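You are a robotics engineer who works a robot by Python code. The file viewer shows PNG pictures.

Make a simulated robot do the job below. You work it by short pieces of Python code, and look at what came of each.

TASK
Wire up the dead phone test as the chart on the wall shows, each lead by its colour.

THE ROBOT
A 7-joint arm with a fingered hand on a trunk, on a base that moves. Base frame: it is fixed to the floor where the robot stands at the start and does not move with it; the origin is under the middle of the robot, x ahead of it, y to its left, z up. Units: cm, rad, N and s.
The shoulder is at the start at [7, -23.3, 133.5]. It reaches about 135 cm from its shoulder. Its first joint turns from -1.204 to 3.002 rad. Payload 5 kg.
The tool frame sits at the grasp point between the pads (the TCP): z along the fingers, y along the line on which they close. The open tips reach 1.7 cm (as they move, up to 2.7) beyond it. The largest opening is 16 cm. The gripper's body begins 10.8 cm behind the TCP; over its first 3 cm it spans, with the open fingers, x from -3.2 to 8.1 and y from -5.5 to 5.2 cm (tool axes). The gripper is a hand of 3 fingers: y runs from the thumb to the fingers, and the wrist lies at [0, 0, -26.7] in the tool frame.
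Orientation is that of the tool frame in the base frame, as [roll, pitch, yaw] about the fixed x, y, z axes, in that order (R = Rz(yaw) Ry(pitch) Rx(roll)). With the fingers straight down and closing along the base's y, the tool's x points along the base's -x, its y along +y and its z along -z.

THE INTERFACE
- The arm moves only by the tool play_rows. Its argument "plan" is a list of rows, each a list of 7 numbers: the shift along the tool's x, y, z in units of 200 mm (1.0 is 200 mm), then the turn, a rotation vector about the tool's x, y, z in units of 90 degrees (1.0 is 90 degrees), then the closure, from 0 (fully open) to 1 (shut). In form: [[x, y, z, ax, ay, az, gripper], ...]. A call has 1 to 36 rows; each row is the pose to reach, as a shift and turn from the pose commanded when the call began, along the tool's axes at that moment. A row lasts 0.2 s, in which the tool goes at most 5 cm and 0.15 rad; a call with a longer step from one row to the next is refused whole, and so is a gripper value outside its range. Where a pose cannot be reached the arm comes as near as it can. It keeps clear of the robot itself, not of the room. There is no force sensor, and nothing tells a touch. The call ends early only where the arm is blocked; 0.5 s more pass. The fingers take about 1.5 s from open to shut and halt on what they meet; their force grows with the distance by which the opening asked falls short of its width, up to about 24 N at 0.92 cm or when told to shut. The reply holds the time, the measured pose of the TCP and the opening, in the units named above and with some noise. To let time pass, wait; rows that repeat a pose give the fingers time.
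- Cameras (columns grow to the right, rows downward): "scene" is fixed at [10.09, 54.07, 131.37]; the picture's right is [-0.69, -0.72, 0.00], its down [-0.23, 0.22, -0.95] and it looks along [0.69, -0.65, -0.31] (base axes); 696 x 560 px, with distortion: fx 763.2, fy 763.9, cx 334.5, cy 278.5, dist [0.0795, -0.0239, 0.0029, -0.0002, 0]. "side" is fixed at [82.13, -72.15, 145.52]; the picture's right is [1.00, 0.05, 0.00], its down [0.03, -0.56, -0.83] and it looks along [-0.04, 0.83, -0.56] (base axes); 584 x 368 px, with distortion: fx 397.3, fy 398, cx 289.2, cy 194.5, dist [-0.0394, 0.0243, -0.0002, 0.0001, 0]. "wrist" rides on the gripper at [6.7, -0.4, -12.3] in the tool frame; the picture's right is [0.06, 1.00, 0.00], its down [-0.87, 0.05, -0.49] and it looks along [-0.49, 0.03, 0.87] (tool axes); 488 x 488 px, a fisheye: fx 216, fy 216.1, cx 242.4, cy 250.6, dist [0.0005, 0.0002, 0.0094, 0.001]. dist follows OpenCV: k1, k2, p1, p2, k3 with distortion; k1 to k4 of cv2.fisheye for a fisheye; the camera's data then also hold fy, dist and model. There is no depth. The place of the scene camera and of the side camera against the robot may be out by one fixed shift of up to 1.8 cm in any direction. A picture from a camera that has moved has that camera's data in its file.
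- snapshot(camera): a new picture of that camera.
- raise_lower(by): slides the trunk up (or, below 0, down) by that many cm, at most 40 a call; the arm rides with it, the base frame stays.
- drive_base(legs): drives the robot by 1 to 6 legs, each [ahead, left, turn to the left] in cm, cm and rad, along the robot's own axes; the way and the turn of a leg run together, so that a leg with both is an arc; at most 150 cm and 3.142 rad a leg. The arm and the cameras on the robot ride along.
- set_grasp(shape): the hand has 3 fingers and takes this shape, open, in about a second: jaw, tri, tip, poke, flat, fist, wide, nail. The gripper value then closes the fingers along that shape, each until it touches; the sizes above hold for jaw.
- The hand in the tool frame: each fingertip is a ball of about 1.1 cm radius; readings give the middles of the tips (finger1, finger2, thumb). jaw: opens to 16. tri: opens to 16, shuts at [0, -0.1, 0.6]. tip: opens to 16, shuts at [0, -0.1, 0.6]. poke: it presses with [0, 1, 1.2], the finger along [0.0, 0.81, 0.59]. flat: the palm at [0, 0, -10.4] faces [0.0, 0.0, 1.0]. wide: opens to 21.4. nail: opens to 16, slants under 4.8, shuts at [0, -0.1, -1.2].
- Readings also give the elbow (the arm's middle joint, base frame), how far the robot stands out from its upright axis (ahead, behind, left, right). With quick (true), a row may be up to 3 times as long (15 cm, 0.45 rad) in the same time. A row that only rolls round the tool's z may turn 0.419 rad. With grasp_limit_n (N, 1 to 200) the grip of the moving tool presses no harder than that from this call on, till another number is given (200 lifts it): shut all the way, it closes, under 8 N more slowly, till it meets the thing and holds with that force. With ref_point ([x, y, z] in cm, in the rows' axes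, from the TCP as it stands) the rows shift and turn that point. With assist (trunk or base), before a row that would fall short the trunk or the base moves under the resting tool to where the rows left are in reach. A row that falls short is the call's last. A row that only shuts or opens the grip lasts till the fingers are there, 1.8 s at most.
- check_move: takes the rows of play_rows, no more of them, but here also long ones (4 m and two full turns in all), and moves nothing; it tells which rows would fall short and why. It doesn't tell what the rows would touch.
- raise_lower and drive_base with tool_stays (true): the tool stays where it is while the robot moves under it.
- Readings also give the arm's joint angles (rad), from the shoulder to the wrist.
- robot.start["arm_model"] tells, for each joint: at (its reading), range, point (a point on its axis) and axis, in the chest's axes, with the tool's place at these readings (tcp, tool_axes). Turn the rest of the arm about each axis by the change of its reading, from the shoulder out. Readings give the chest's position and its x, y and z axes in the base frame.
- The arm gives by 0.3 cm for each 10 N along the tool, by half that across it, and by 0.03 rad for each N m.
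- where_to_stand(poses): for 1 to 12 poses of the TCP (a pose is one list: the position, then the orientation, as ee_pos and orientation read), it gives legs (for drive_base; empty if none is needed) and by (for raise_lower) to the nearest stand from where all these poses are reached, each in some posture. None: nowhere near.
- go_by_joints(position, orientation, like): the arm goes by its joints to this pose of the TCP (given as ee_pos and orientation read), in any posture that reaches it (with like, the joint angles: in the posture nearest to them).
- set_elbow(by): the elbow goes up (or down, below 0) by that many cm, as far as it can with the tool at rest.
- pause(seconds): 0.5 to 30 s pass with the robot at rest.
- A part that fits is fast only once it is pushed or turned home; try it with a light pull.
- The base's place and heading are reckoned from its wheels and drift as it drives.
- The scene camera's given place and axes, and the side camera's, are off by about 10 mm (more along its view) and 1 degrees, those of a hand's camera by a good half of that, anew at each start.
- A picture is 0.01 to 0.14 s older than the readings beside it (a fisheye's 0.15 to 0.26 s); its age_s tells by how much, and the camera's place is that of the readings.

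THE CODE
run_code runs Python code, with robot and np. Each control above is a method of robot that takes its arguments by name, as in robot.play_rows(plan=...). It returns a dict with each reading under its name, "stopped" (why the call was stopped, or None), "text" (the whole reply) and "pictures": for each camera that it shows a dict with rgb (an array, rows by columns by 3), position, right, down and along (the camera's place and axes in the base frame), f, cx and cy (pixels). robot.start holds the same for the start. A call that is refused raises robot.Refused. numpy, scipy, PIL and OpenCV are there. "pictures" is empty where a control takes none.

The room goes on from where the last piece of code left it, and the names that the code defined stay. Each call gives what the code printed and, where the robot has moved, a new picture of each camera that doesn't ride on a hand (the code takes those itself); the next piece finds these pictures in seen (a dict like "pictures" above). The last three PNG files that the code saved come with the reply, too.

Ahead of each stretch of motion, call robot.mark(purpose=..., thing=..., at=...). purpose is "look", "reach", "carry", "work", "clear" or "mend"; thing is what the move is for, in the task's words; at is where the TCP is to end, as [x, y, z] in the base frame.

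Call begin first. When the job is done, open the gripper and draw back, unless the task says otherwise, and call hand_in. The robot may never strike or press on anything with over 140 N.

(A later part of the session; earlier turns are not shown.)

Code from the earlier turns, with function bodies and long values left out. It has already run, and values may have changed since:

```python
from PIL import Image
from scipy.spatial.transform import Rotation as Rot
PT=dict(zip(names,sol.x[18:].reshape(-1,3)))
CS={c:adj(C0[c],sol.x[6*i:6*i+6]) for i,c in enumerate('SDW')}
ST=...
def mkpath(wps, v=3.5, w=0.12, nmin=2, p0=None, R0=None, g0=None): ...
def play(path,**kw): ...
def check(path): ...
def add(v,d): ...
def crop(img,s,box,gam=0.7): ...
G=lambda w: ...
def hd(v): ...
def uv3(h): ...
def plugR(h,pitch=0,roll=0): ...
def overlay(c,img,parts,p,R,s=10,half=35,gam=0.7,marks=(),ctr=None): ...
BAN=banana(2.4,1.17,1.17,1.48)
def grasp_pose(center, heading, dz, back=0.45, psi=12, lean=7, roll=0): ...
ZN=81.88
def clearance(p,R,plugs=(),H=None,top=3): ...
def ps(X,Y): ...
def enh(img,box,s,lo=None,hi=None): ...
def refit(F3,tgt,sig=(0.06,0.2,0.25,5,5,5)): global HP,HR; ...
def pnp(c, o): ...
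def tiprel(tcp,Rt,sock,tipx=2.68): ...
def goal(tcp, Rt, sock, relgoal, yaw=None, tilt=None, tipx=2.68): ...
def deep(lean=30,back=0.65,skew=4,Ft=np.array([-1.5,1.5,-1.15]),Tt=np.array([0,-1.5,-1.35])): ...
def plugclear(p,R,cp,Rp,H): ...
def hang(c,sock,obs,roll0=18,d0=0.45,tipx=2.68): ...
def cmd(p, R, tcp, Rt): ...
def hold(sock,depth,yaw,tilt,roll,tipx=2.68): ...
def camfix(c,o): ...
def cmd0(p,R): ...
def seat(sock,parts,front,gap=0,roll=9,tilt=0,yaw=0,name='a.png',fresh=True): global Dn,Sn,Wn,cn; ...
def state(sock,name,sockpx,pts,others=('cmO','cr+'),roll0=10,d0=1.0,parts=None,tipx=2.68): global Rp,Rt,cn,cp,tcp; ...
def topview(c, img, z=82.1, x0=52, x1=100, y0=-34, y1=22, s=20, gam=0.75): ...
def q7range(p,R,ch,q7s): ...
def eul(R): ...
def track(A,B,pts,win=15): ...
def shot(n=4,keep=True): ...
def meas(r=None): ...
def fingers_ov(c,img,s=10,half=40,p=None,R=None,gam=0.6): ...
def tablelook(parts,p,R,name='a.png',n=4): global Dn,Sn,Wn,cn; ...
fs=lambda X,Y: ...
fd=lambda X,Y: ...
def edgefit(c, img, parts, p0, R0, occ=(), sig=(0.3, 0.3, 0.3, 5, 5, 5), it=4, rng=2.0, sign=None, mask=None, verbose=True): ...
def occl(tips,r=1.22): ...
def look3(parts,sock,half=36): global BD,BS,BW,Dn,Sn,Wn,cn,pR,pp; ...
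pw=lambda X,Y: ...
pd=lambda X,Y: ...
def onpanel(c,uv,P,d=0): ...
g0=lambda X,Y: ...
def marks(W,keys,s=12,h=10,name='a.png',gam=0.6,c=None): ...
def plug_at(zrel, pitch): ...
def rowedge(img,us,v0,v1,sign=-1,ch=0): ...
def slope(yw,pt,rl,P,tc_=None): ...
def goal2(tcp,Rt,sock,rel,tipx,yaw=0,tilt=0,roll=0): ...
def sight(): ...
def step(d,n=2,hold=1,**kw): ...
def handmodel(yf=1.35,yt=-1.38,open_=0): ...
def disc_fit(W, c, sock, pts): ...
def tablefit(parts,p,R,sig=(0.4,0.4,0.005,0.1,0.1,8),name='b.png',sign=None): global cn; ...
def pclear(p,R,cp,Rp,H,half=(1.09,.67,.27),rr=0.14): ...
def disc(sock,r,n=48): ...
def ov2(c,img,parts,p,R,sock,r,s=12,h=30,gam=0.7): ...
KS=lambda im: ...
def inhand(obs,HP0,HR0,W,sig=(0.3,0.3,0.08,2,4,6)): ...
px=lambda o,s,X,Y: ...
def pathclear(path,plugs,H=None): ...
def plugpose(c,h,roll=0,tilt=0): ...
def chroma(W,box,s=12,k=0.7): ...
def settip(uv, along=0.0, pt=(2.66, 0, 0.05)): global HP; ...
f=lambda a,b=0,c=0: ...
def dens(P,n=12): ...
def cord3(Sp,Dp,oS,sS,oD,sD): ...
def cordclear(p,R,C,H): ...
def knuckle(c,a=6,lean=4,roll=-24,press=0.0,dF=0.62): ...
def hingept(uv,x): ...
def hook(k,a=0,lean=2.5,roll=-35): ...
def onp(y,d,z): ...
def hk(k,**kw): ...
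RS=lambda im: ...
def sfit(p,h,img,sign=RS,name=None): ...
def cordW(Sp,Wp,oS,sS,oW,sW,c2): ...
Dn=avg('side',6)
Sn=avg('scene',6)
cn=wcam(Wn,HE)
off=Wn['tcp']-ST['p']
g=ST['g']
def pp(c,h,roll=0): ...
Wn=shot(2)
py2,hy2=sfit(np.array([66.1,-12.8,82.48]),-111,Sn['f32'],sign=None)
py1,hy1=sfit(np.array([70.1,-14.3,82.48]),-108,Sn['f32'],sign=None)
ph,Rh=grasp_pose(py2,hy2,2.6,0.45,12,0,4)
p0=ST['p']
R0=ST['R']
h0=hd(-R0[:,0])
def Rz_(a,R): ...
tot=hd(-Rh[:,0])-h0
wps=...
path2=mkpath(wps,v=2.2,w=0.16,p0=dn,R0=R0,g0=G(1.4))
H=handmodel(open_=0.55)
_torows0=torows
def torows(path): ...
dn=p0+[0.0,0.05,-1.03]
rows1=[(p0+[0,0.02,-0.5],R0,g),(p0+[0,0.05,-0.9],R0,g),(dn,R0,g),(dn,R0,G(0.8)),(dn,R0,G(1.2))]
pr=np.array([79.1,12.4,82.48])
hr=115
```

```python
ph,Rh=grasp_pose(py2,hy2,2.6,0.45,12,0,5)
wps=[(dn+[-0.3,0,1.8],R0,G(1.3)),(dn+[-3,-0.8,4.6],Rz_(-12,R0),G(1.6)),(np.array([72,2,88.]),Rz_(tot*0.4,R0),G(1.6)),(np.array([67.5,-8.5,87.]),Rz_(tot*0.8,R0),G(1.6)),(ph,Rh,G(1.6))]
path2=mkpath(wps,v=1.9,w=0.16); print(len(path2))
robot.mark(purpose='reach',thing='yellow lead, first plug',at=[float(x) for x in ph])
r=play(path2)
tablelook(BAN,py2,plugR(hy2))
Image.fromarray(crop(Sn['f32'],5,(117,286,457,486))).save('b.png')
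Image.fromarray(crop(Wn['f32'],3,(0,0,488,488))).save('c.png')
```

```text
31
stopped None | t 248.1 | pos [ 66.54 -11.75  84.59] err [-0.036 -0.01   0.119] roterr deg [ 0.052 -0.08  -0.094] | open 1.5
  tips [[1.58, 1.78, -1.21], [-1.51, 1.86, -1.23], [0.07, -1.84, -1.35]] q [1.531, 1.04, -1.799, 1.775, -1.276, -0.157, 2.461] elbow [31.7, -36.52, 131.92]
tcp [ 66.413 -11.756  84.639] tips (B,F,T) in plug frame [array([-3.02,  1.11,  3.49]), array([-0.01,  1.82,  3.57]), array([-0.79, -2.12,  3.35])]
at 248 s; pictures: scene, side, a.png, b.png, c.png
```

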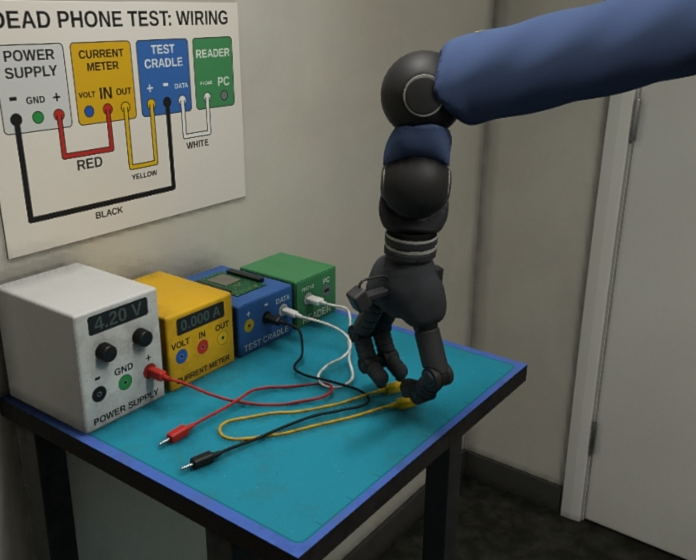

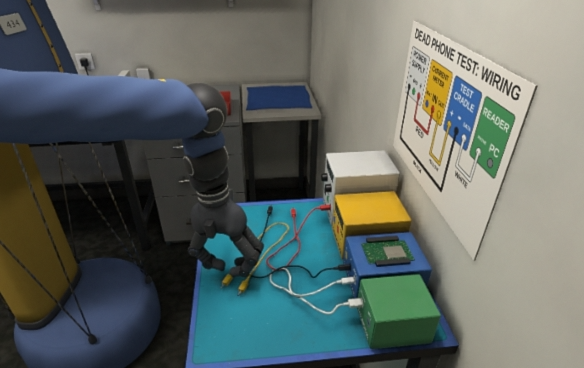

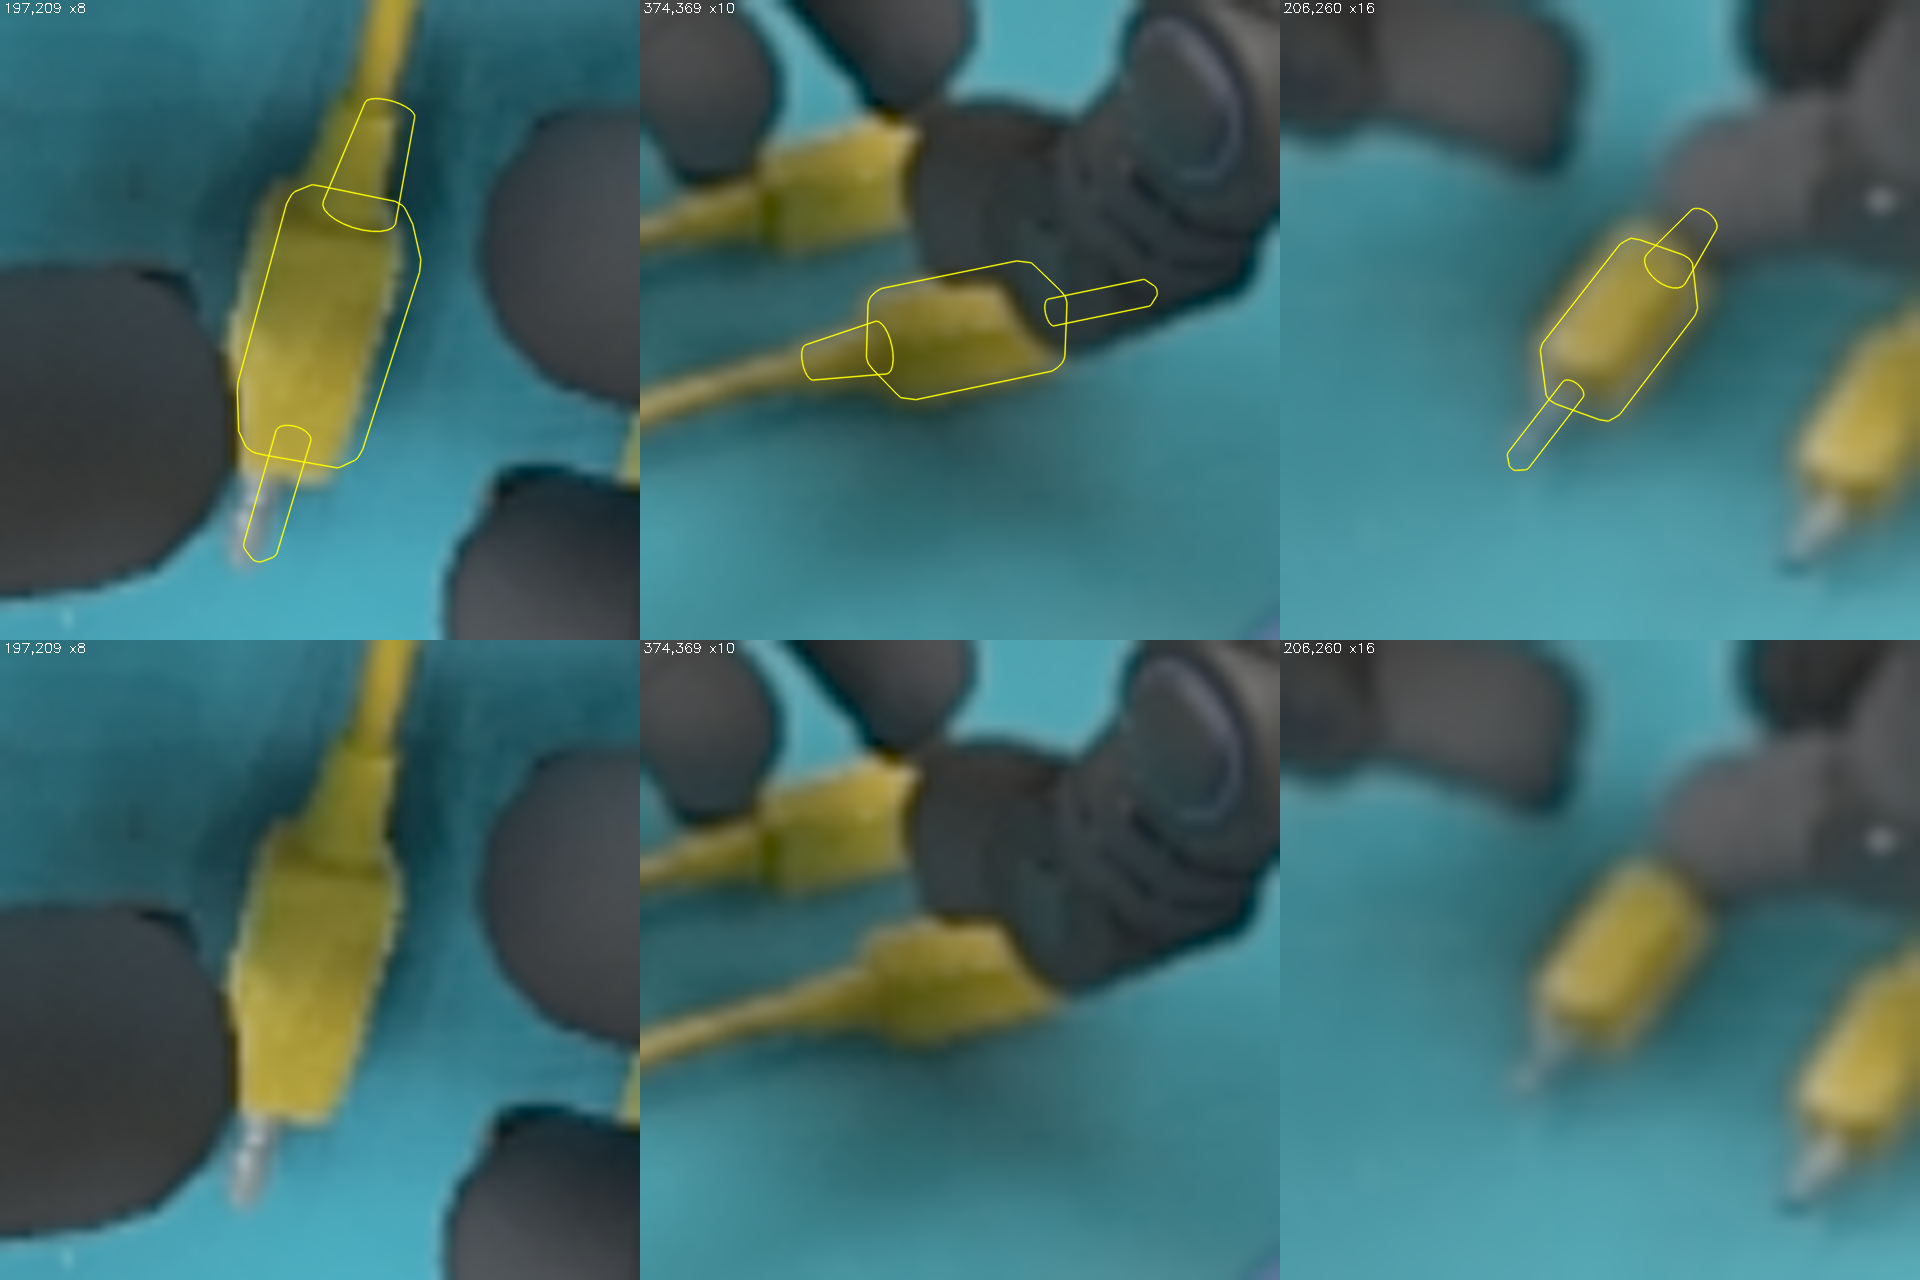

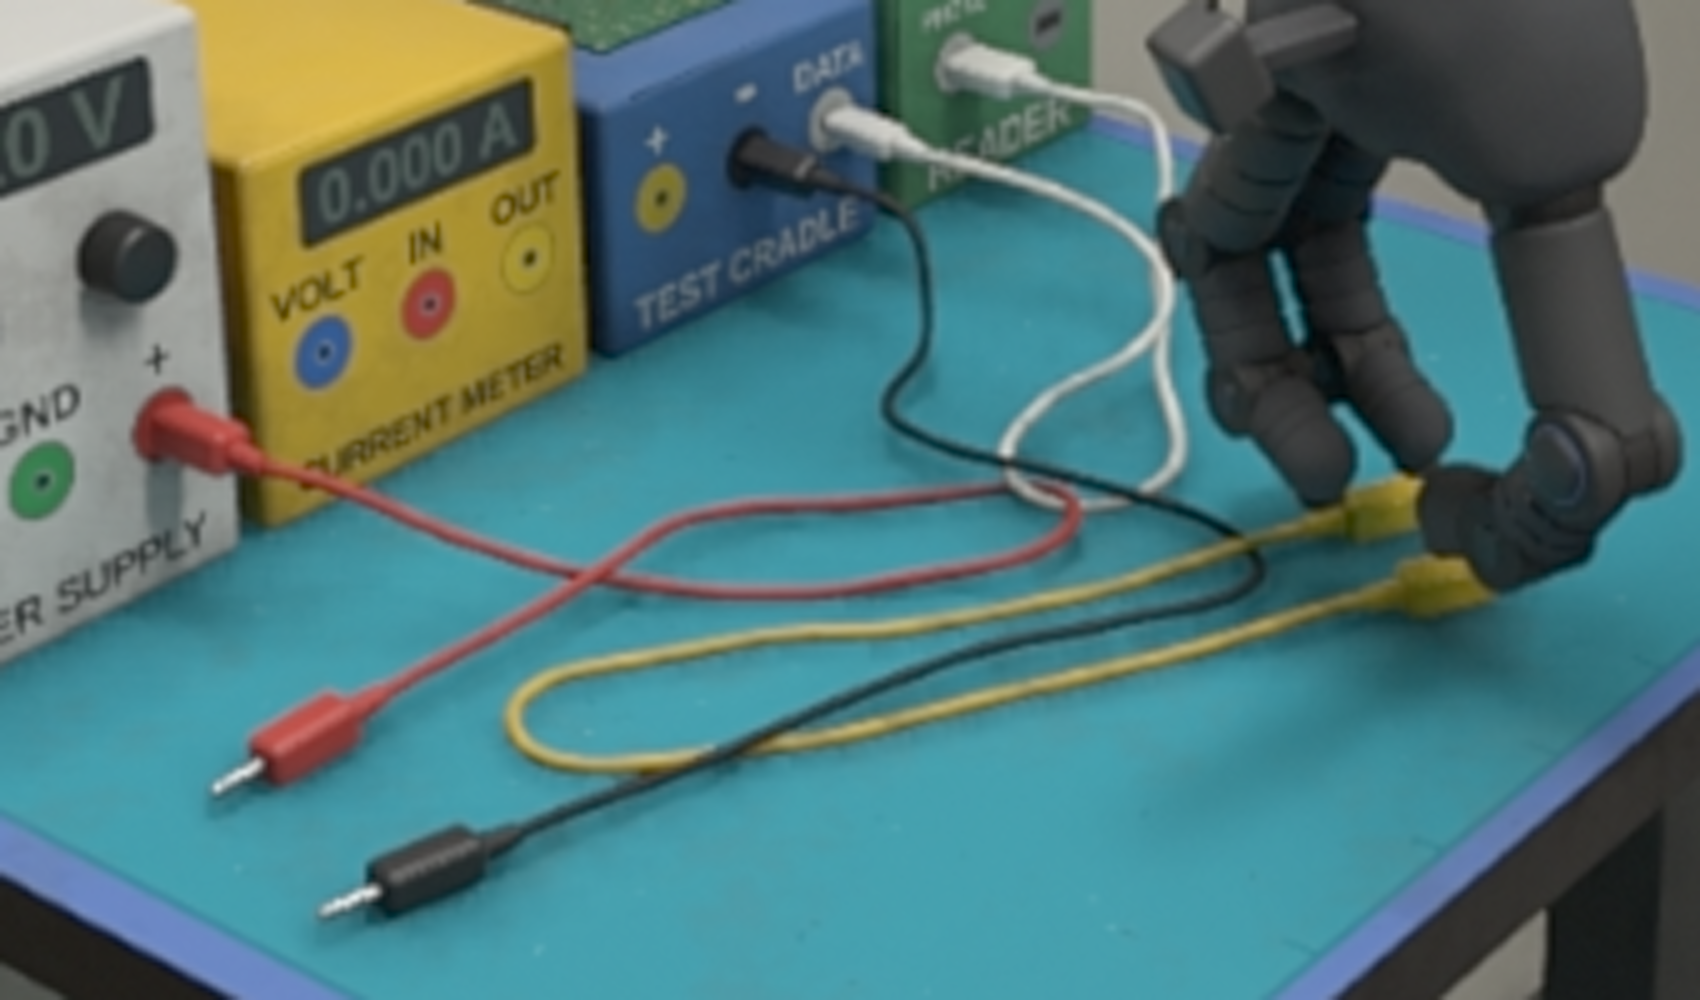

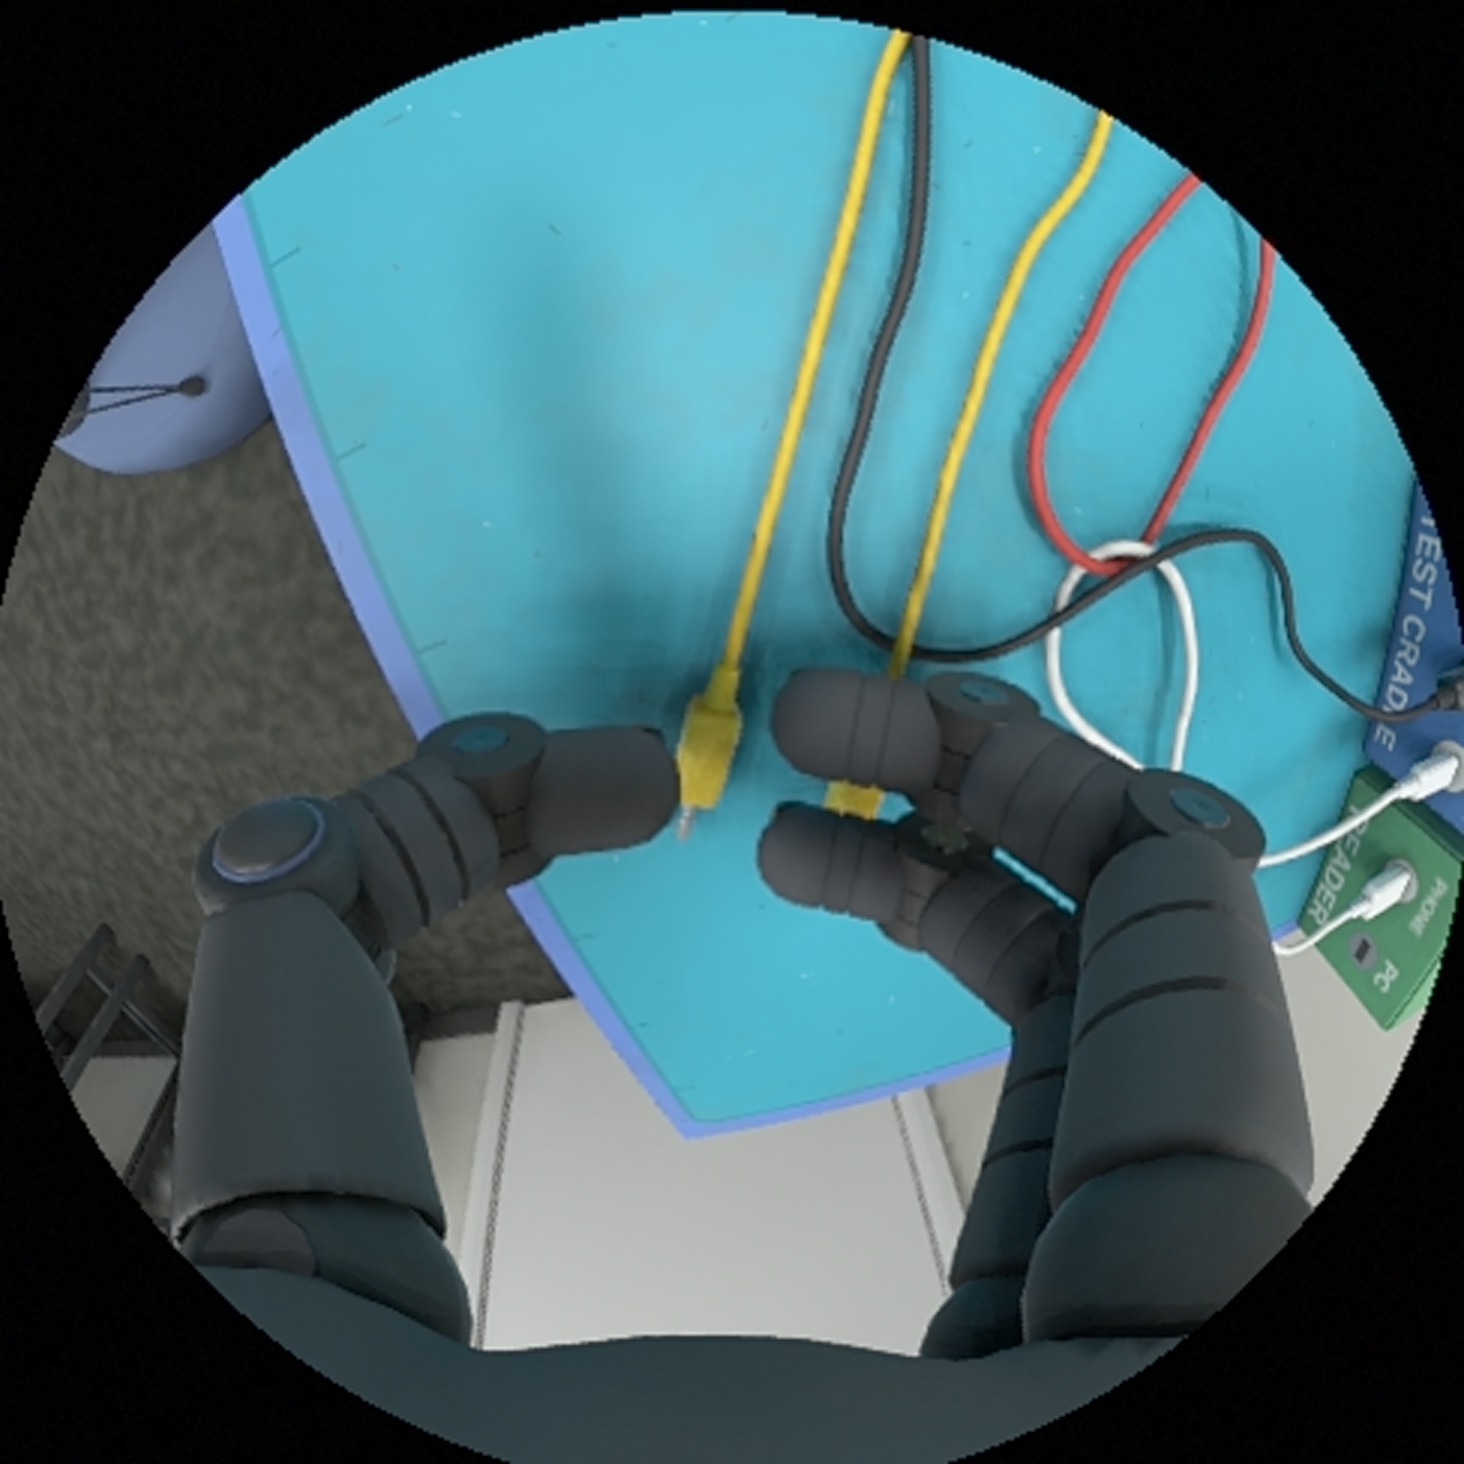

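```python
rel=(py1-py2); py2w,Rw=tablefit(BAN,py2+[-0.2,0,0],plugR(hy2)); hy2w=hd(Rw[:,0]); py1w=py2w+rel
def low(p,R,H):
    return {k:round(float(((Q@R.T+p)[:,2]-r).min()-ZN),2) for k,(Q,r) in H.items() if k in('Fdist','Bdist','Tdist','Tmid','Fmid')}
H=handmodel(open_=0.37)
for psi,roll,dz,sh in [(11,2.5,0,0),(11,8,0.12,0),(11,8,0.3,0),(11,6,0.4,0.4),(11,2.5,0.55,0.4),(11,2.5,0,1.2),(11,2.5,0,1.6),(20,2.5,0,1.2),(20,6,0.1,0.4)]:
    c=py2w+sh*uv3(hy2w-90); p,R=grasp_pose(c,hy2w,dz,0.42,psi,0,roll); print(psi,roll,dz,sh,plugclear(p,R,py1w,plugR(hy1),H),low(p,R,H))
```

```text
edge fit change [-0.03  0.01  0.   -0.01 -0.01  0.35] n 105 rms px 0.64 mean -0.36
edge fit change [-0.   -0.    0.   -0.01 -0.01 -0.09] n 105 rms px 0.51 mean -0.32
plug [ 66.01  -12.83   82.482] heading -111.3 offset [-0.164 -0.017  0.168]
11 2.5 0 0 [(-0.54, 'Fdist', 'body'), (-0.4, 'Fmid', 'body')] {'Bdist': -0.02, 'Fdist': 0.0, 'Fmid': 0.78, 'Tdist': 0.04, 'Tmid': 0.2}
11 8 0.12 0 [(-0.12, 'Fdist', 'body'), (0.12, 'Fmid', 'body')] {'Bdist': 0.17, 'Fdist': 0.25, 'Fmid': 1.3, 'Tdist': -0.11, 'Tmid': -0.11}
11 8 0.3 0 [(0.05, 'Fdist', 'body'), (0.3, 'Fmid', 'body')] {'Bdist': 0.35, 'Fdist': 0.43, 'Fmid': 1.48, 'Tdist': 0.07, 'Tmid': 0.07}
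11 6 0.4 0.4 [(0.16, 'Fdist', 'body'), (0.26, 'Fmid', 'body')] {'Bdist': 0.42, 'Fdist': 0.48, 'Fmid': 1.44, 'Tdist': 0.33, 'Tmid': 0.33}
11 2.5 0.55 0.4 [(0.09, 'Fdist', 'body'), (0.15, 'Fmid', 'body')] {'Bdist': 0.53, 'Fdist': 0.55, 'Fmid': 1.33, 'Tdist': 0.59, 'Tmid': 0.75}
11 2.5 0 1.2 [(-0.23, 'Fmid', 'body'), (-0.18, 'Fdist', 'body')] {'Bdist': -0.02, 'Fdist': 0.0, 'Fmid': 0.78, 'Tdist': 0.04, 'Tmid': 0.2}
11 2.5 0 1.6 [(0.01, 'Fmid', 'body'), (0.08, 'Fdist', 'body')] {'Bdist': -0.02, 'Fdist': 0.0, 'Fmid': 0.78, 'Tdist': 0.04, 'Tmid': 0.2}
20 2.5 0 1.2 [(-0.25, 'Fmid', 'body'), (-0.1, 'Fdist', 'body')] {'Bdist': -0.04, 'Fdist': 0.0, 'Fmid': 0.78, 'Tdist': 0.03, 'Tmid': 0.21}
20 6 0.1 0.4 [(-0.11, 'Fdist', 'body'), (-0.0, 'Fmid', 'body')] {'Bdist': 0.08, 'Fdist': 0.18, 'Fmid': 1.13, 'Tdist': 0.04, 'Tmid': 0.04}
at 248 s; pictures: b.png
```

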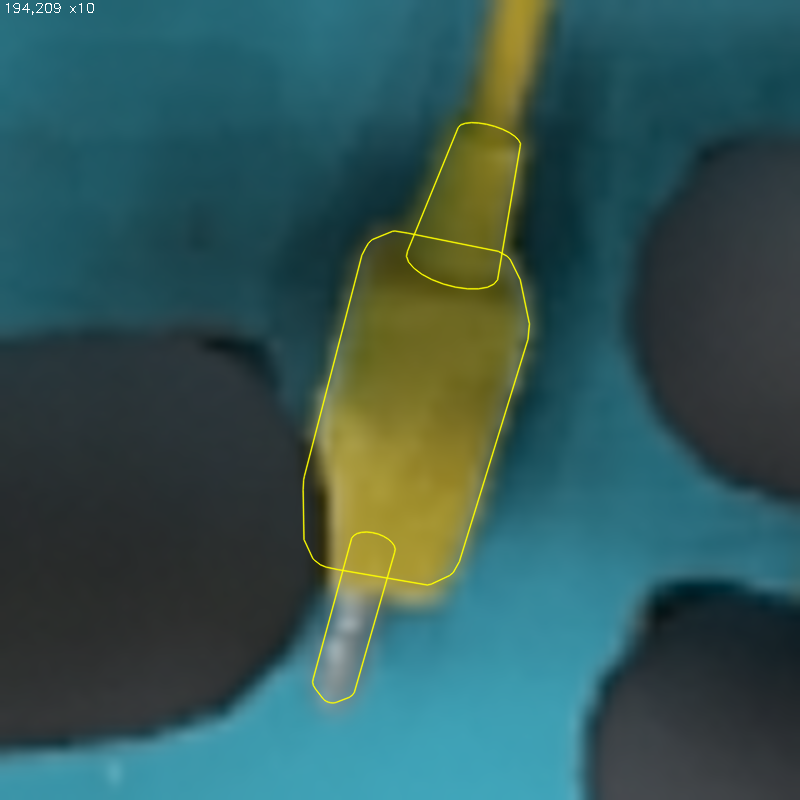

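```python
off=Wn['tcp']-ST['p']; off[2]=0
def gp(sh,dz,roll,w): 
    p,R=grasp_pose(py2w-off+sh*uv3(hy2w-90),hy2w,dz-0.15,0.42,11,0,roll); return p,R,G(w)
wps=[gp(0.1,1.4,6,1.3),gp(0.2,0.45,6,1.2),gp(1.2,0.27,5,1.2),gp(1.85,0.0,2.5,1.2)]
path=mkpath(wps,v=0.6); print(len(path))
print([plugclear(p+off+[0,0,0.15],R,py1w,plugR(hy1),H)[0][0] for p,R,_ in path])
robot.mark(purpose='reach',thing='yellow lead, first plug',at=[float(x) for x in path[-1][0]])
r=play(path)
pe=py2w+1.55*uv3(hy2w-90)
tablelook(BAN,pe,plugR(hy2w))
Image.fromarray(crop(Wn['f32'],3,(0,0,488,488))).save('c.png')
```

```text
9
[2.03, 1.59, 1.12, 0.55, 0.15, 0.16, 0.18, 0.18, 0.19]
stopped None | t 250.3 | pos [ 64.76 -10.96  81.83] err [-0.024  0.072  0.105] roterr deg [ 0.031  0.067 -0.076] | open 1.32
  tips [[1.53, 1.72, -1.13], [-1.44, 1.67, -1.27], [-0.01, -1.79, -1.23]] q [1.487, 1.035, -1.805, 1.77, -1.26, -0.145, 2.473] elbow [31.83, -36.3, 130.99]
tcp [ 64.713 -11.054  81.923] tips (B,F,T) in plug frame [array([-3.01,  1.05,  0.63]), array([-0.09,  1.56,  0.79]), array([-0.83, -2.11,  0.6 ])]
at 250 s; pictures: scene, side, a.png, c.png
```

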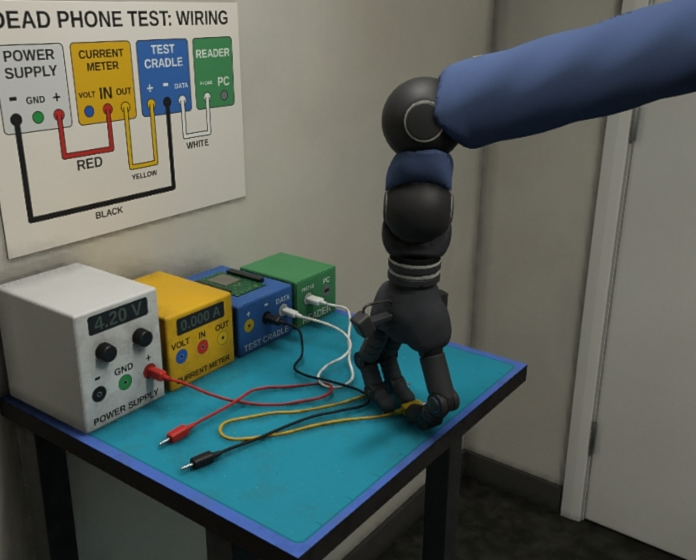

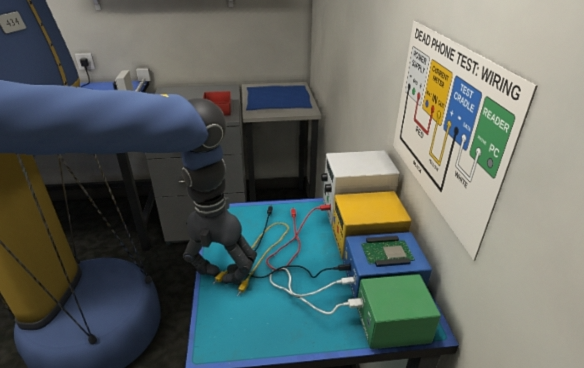

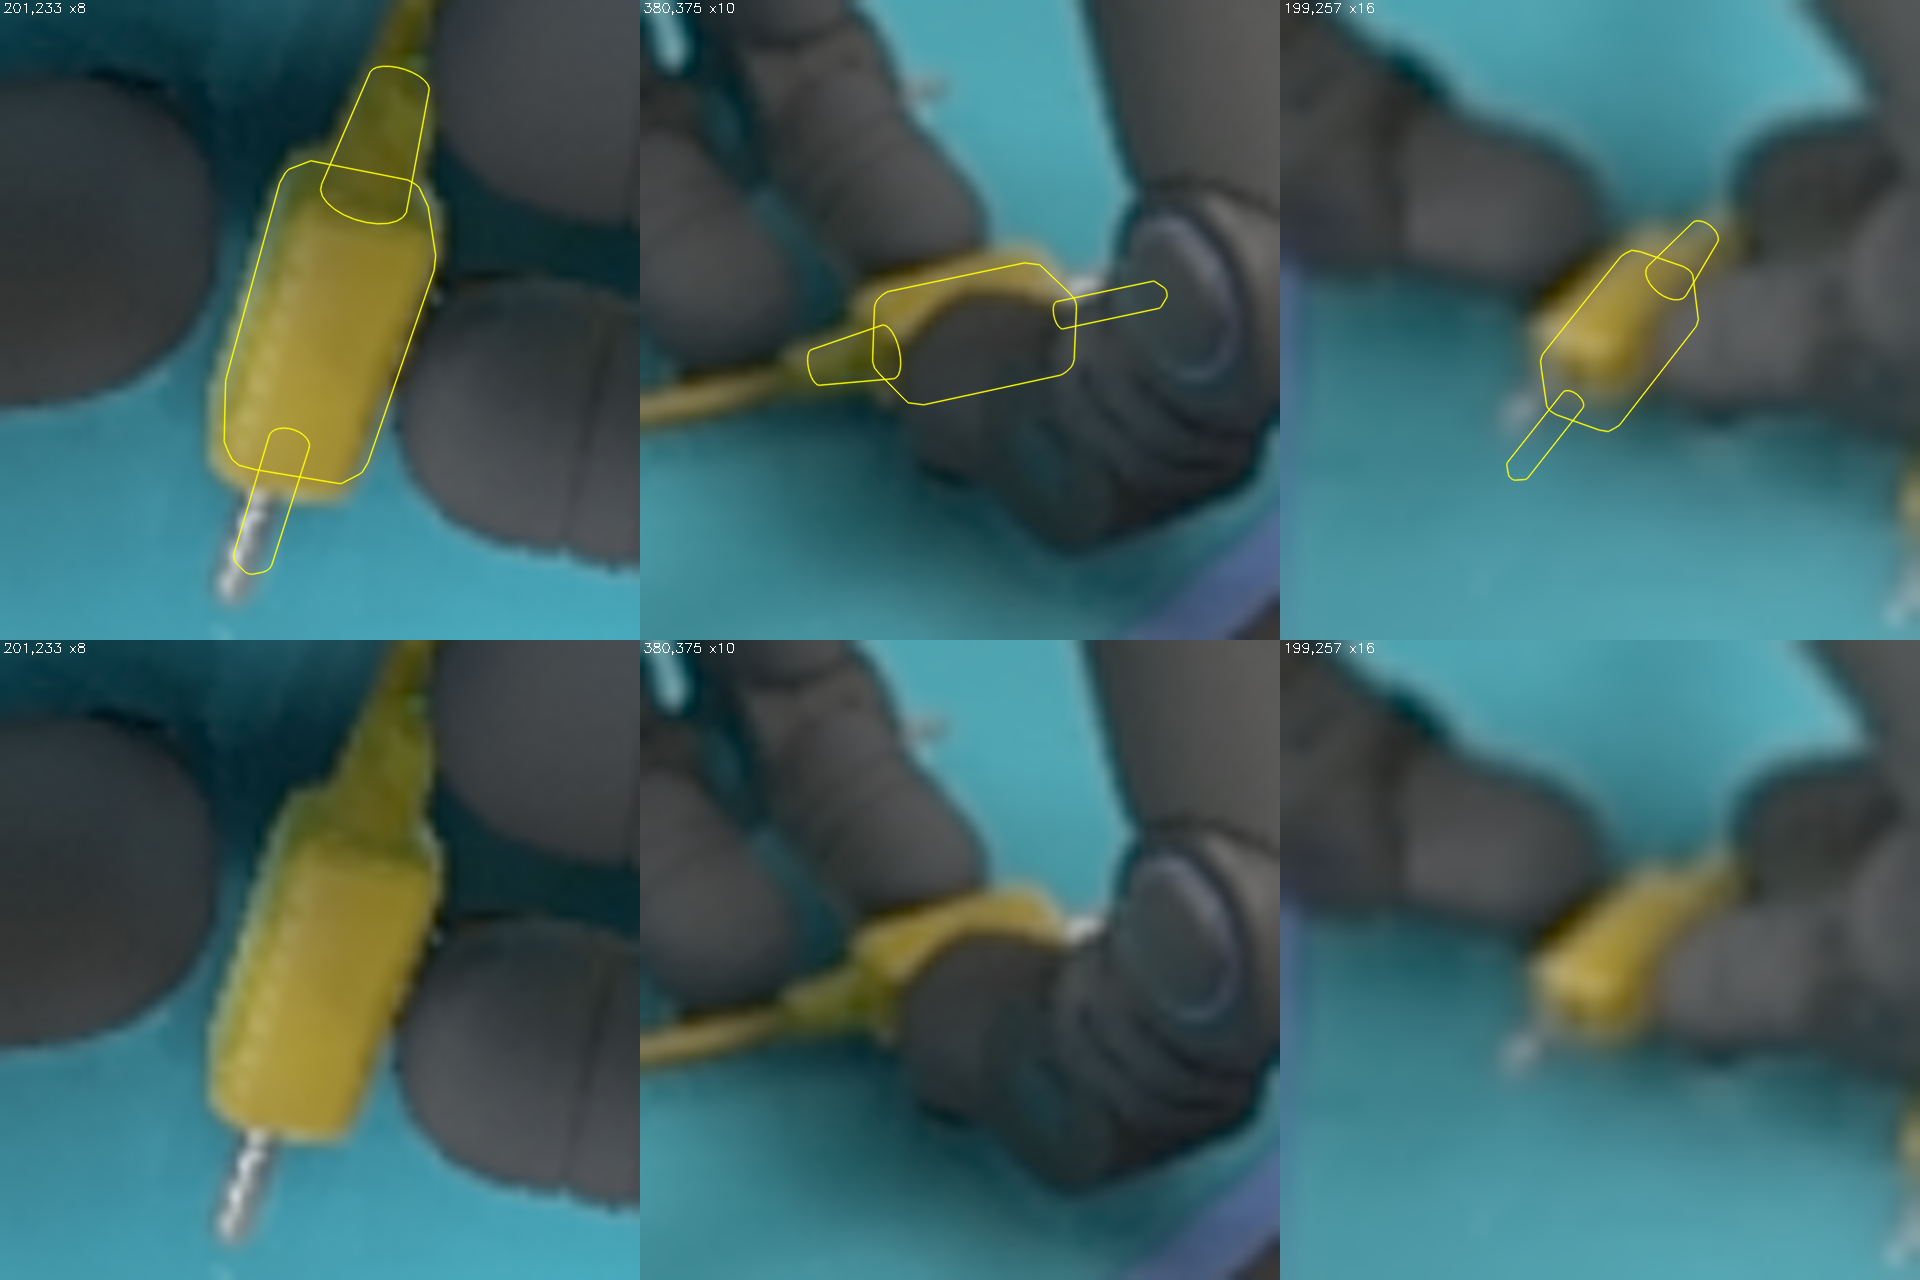

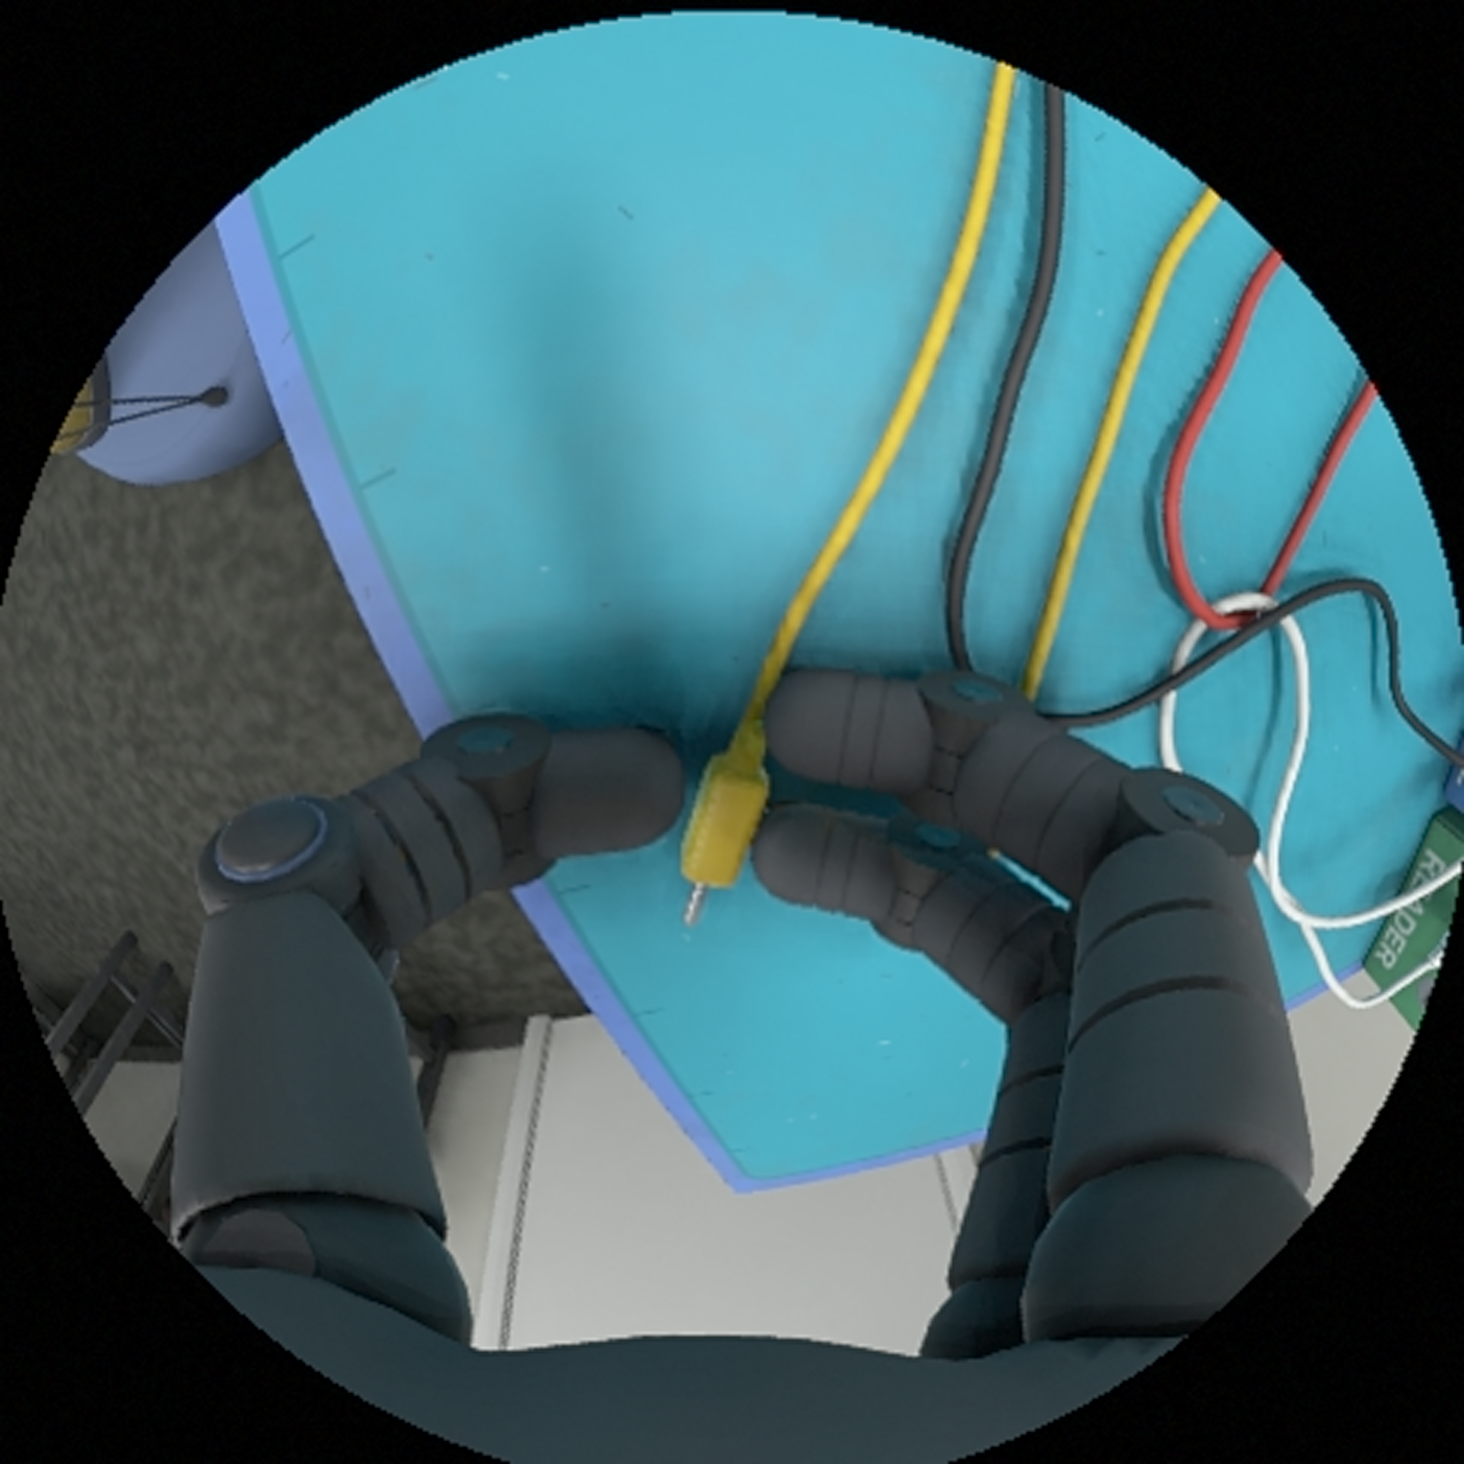

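```python
p0=ST['p'].copy(); R0=ST['R']
robot.mark(purpose='carry',thing='yellow lead, first plug',at=[float(x) for x in p0+[0,0,2.2]])
rows=[(p0,R0,G(w)) for w in (0.85,0.5,0.2,0.05)]+[(p0+[0,0,dz],R0,G(0.05)) for i,dz in enumerate((0.3,0.9,1.6,2.2))]
r=play(rows,grasp_limit_n=16)
HP=np.array([-1.3,-0.04,-0.42]); HR=np.diag([-1,1,-1])@plugR(-8,0,-2.5)
Wn=shot(4); pc=Wn['tcp']+Wn['Rt']@HP; Rc=Wn['Rt']@HR
tablelook(BAN,pc,Rc)
```

```text
stopped None | t 252.8 | pos [ 64.7  -11.11  84.06] err [-0.084 -0.078  0.135] roterr deg [ 0.031  0.067 -0.076] | open 0.53
  tips [[1.5, 1.27, -1.18], [-1.55, 1.33, -1.19], [-0.09, -1.39, -1.41]] q [1.508, 1.044, -1.787, 1.787, -1.293, -0.133, 2.482] elbow [31.54, -36.8, 131.7]
tcp [ 64.647 -11.226  84.139] tips (B,F,T) in plug frame [array([-2.96,  0.87,  0.8 ]), array([0.06, 1.36, 0.83]), array([-1.01, -1.55,  0.92])]
at 253 s; pictures: scene, side, a.png
```

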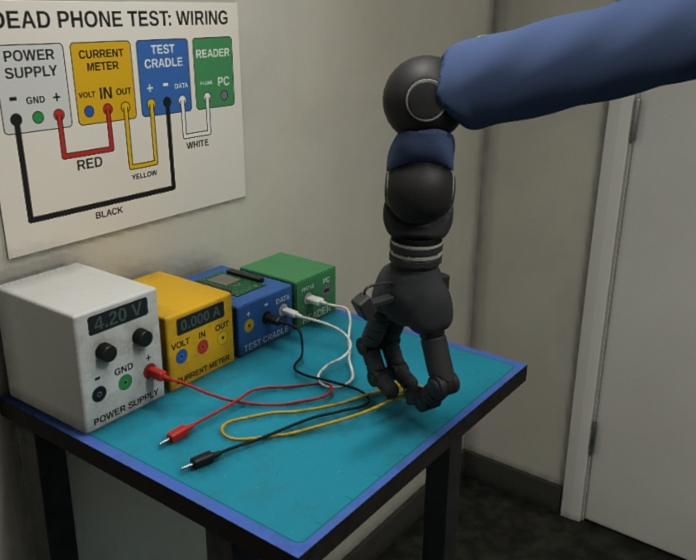

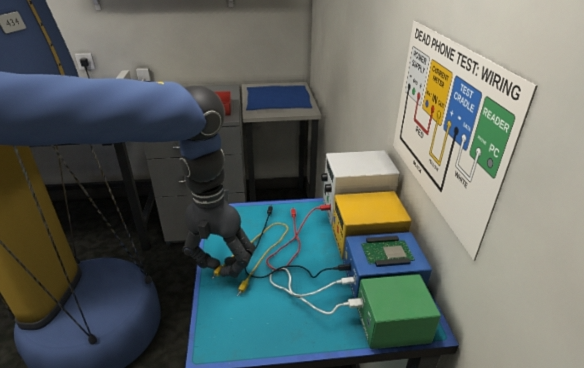

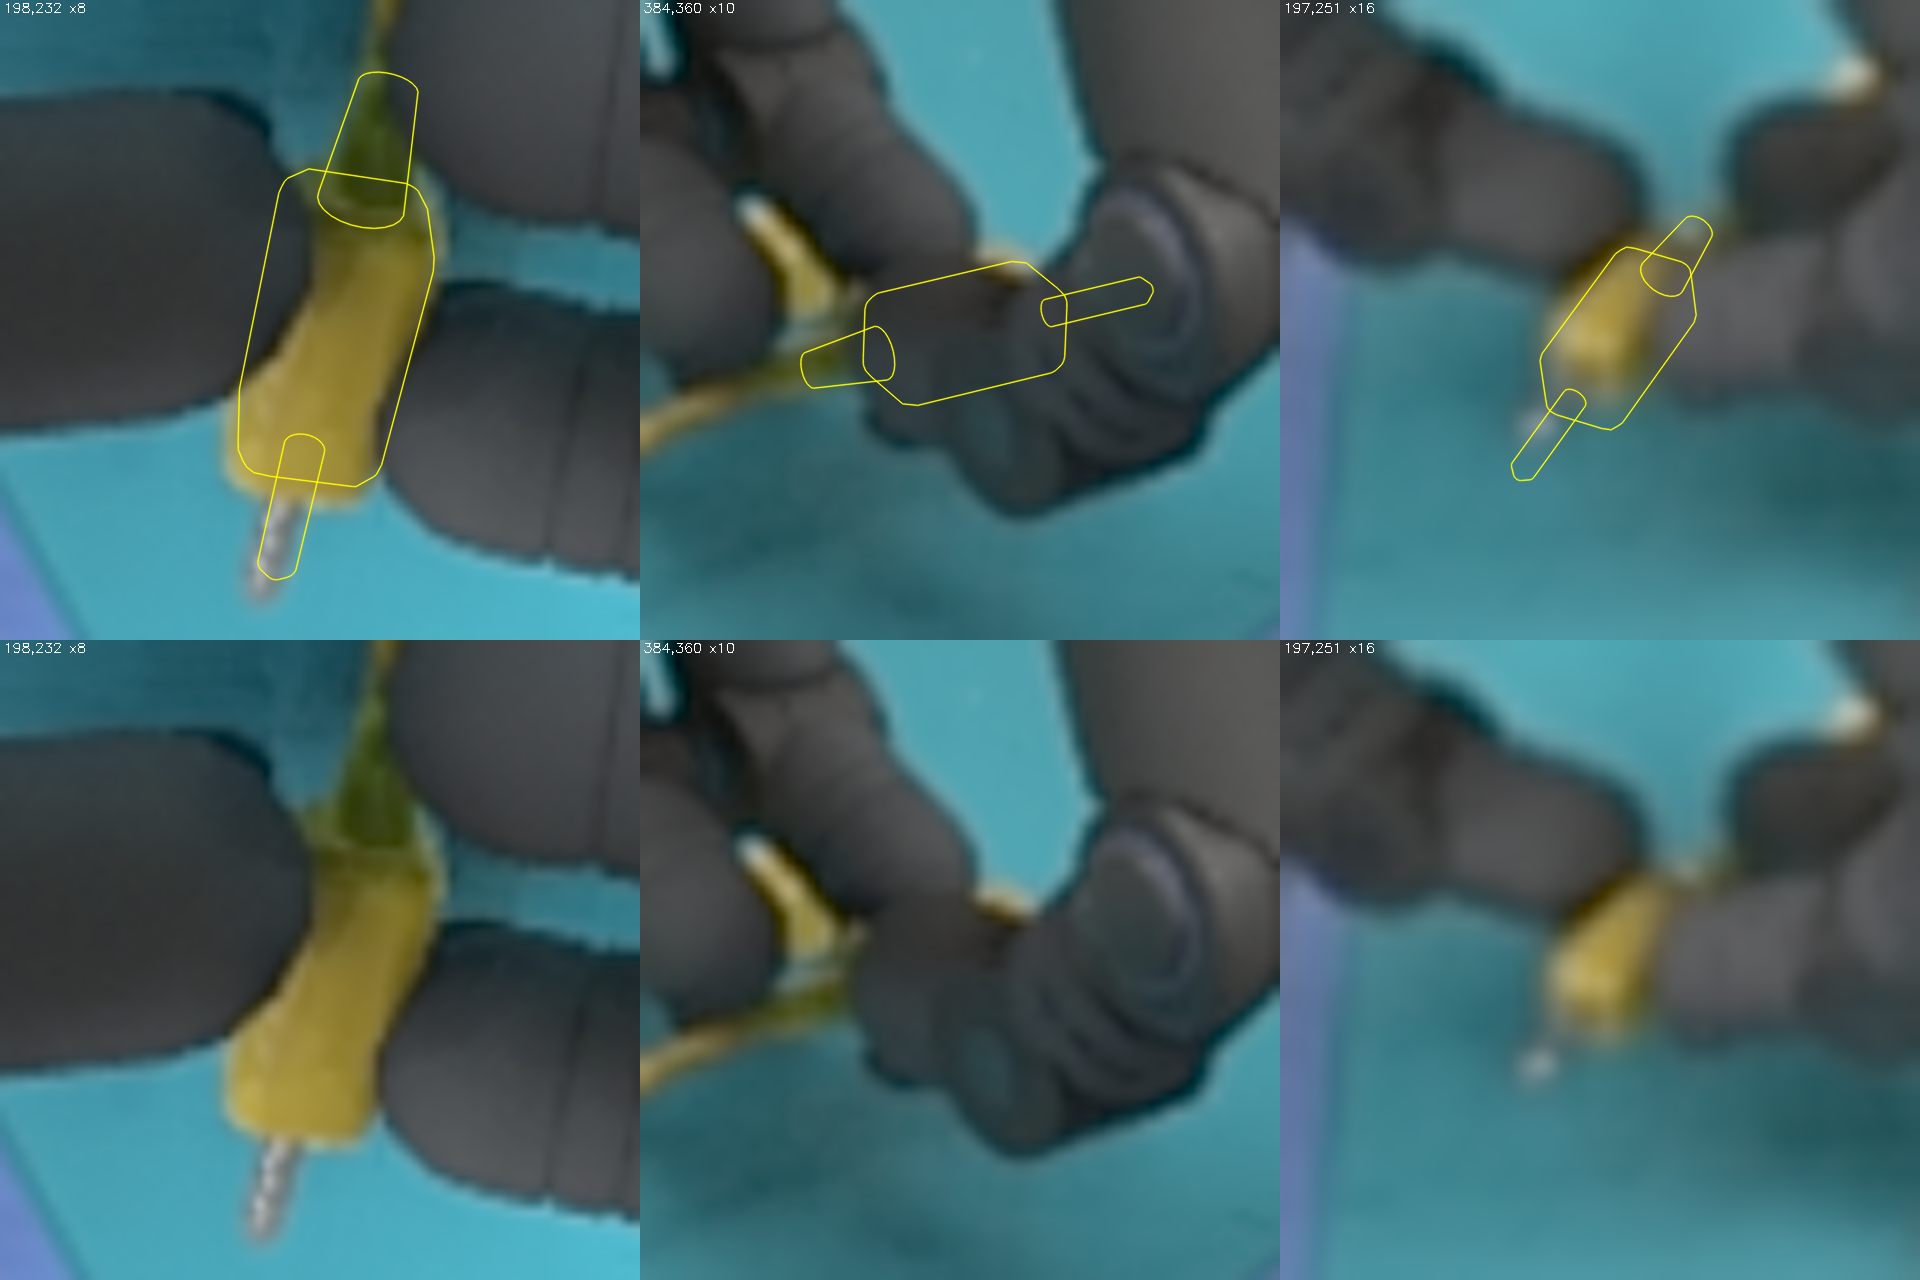

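```python
HP0=np.array([-1.3,-0.04,-0.42]); HR0=np.diag([-1,1,-1])@plugR(-8,0,-2.5)
w=lambda X,Y:px((198,232),8,X,Y); d=lambda X,Y:px((197,251),16,X-1280,Y)-np.array([0.3,-0.9])
obs=[(cn,(2.66,0,0.05),w(262,599),0.3),(cn,(2.0,0,0),w(270,537),[0.2,3]),(cn,(1.17,0,0.55),w(296,502),[0.6,0.3]),(cn,(-2.3,0,0),w(378,88),[0.5,2]),(cn,(-1.17,0,0.55),w(372,222),[1.5,1.0]),
     (CS['D'],(2.6,0,0),d(1533,433),0.5),(CS['D'],(1.2,0,0),d(1585,362),0.8)]
HP,HR=inhand(obs,HP0,HR0,Wn,sig=(0.3,0.15,0.15,3,6,5))
pc=Wn['tcp']+Wn['Rt']@HP; Rc=Wn['Rt']@HR
Image.fromarray(np.hstack([overlay(cn,Wn['f32'],BAN,pc,Rc,10,40,0.7),overlay(CS['D'],Dn['f32'],BAN,pc,Rc,20,20,0.6)])).save('a.png')
sk=PT['cr+']
for roll in(-20,-25,-28,-32,-36,-40):
    print(roll,clearance(*hold(sk,1.5,0,0,roll),plugs=('cr-','crD'),H=handmodel(open_=0.05)),clearance(*hold(sk,1.4,0,0,roll),plugs=('cr-','crD'),H=handmodel(open_=0.6),top=2))
```

```text
HP [-1.241 -0.144 -0.585] yaw -8.4 tilt 4.7 roll -5.0 res [-1.2  0.4  1.4  0.  -0.2 -1.2  0.1 -1.4 -1.5  2.3 -2.3 -0.2 -1.2  0.2]
-20 [(-0.28, 'Fprox', 'cm'), (-0.01, 'Fdist', 'cr'), (0.03, 'Tdist', 'plug cr-')] [(-0.16, 'Fprox', 'cm'), (-0.01, 'Tdist', 'plug cr-')]
-25 [(-0.35, 'Fprox', 'cm'), (-0.01, 'Fdist', 'cr'), (0.11, 'Fmid', 'cm')] [(-0.25, 'Fprox', 'cm'), (0.19, 'Fdist', 'cr')]
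-28 [(-0.41, 'Fprox', 'cm'), (-0.01, 'Fdist', 'cr'), (0.11, 'Fmid', 'cm')] [(-0.29, 'Fprox', 'cm'), (0.18, 'Fdist', 'cr')]
-32 [(-0.5, 'Fprox', 'cm'), (-0.01, 'Fdist', 'cr'), (0.11, 'Fmid', 'cm')] [(-0.4, 'Fprox', 'cm'), (0.18, 'Fdist', 'cr')]
-36 [(-0.54, 'Fprox', 'cm'), (-0.01, 'Fdist', 'cr'), (0.11, 'Fmid', 'cm')] [(-0.43, 'Fprox', 'cm'), (0.18, 'Fdist', 'cr')]
-40 [(-0.67, 'Fprox', 'cm'), (-0.01, 'Fdist', 'cr'), (-0.0, 'palm', 'cm')] [(-0.56, 'Fprox', 'cm'), (0.03, 'palm', 'cm')]
at 253 s; pictures: a.png
```

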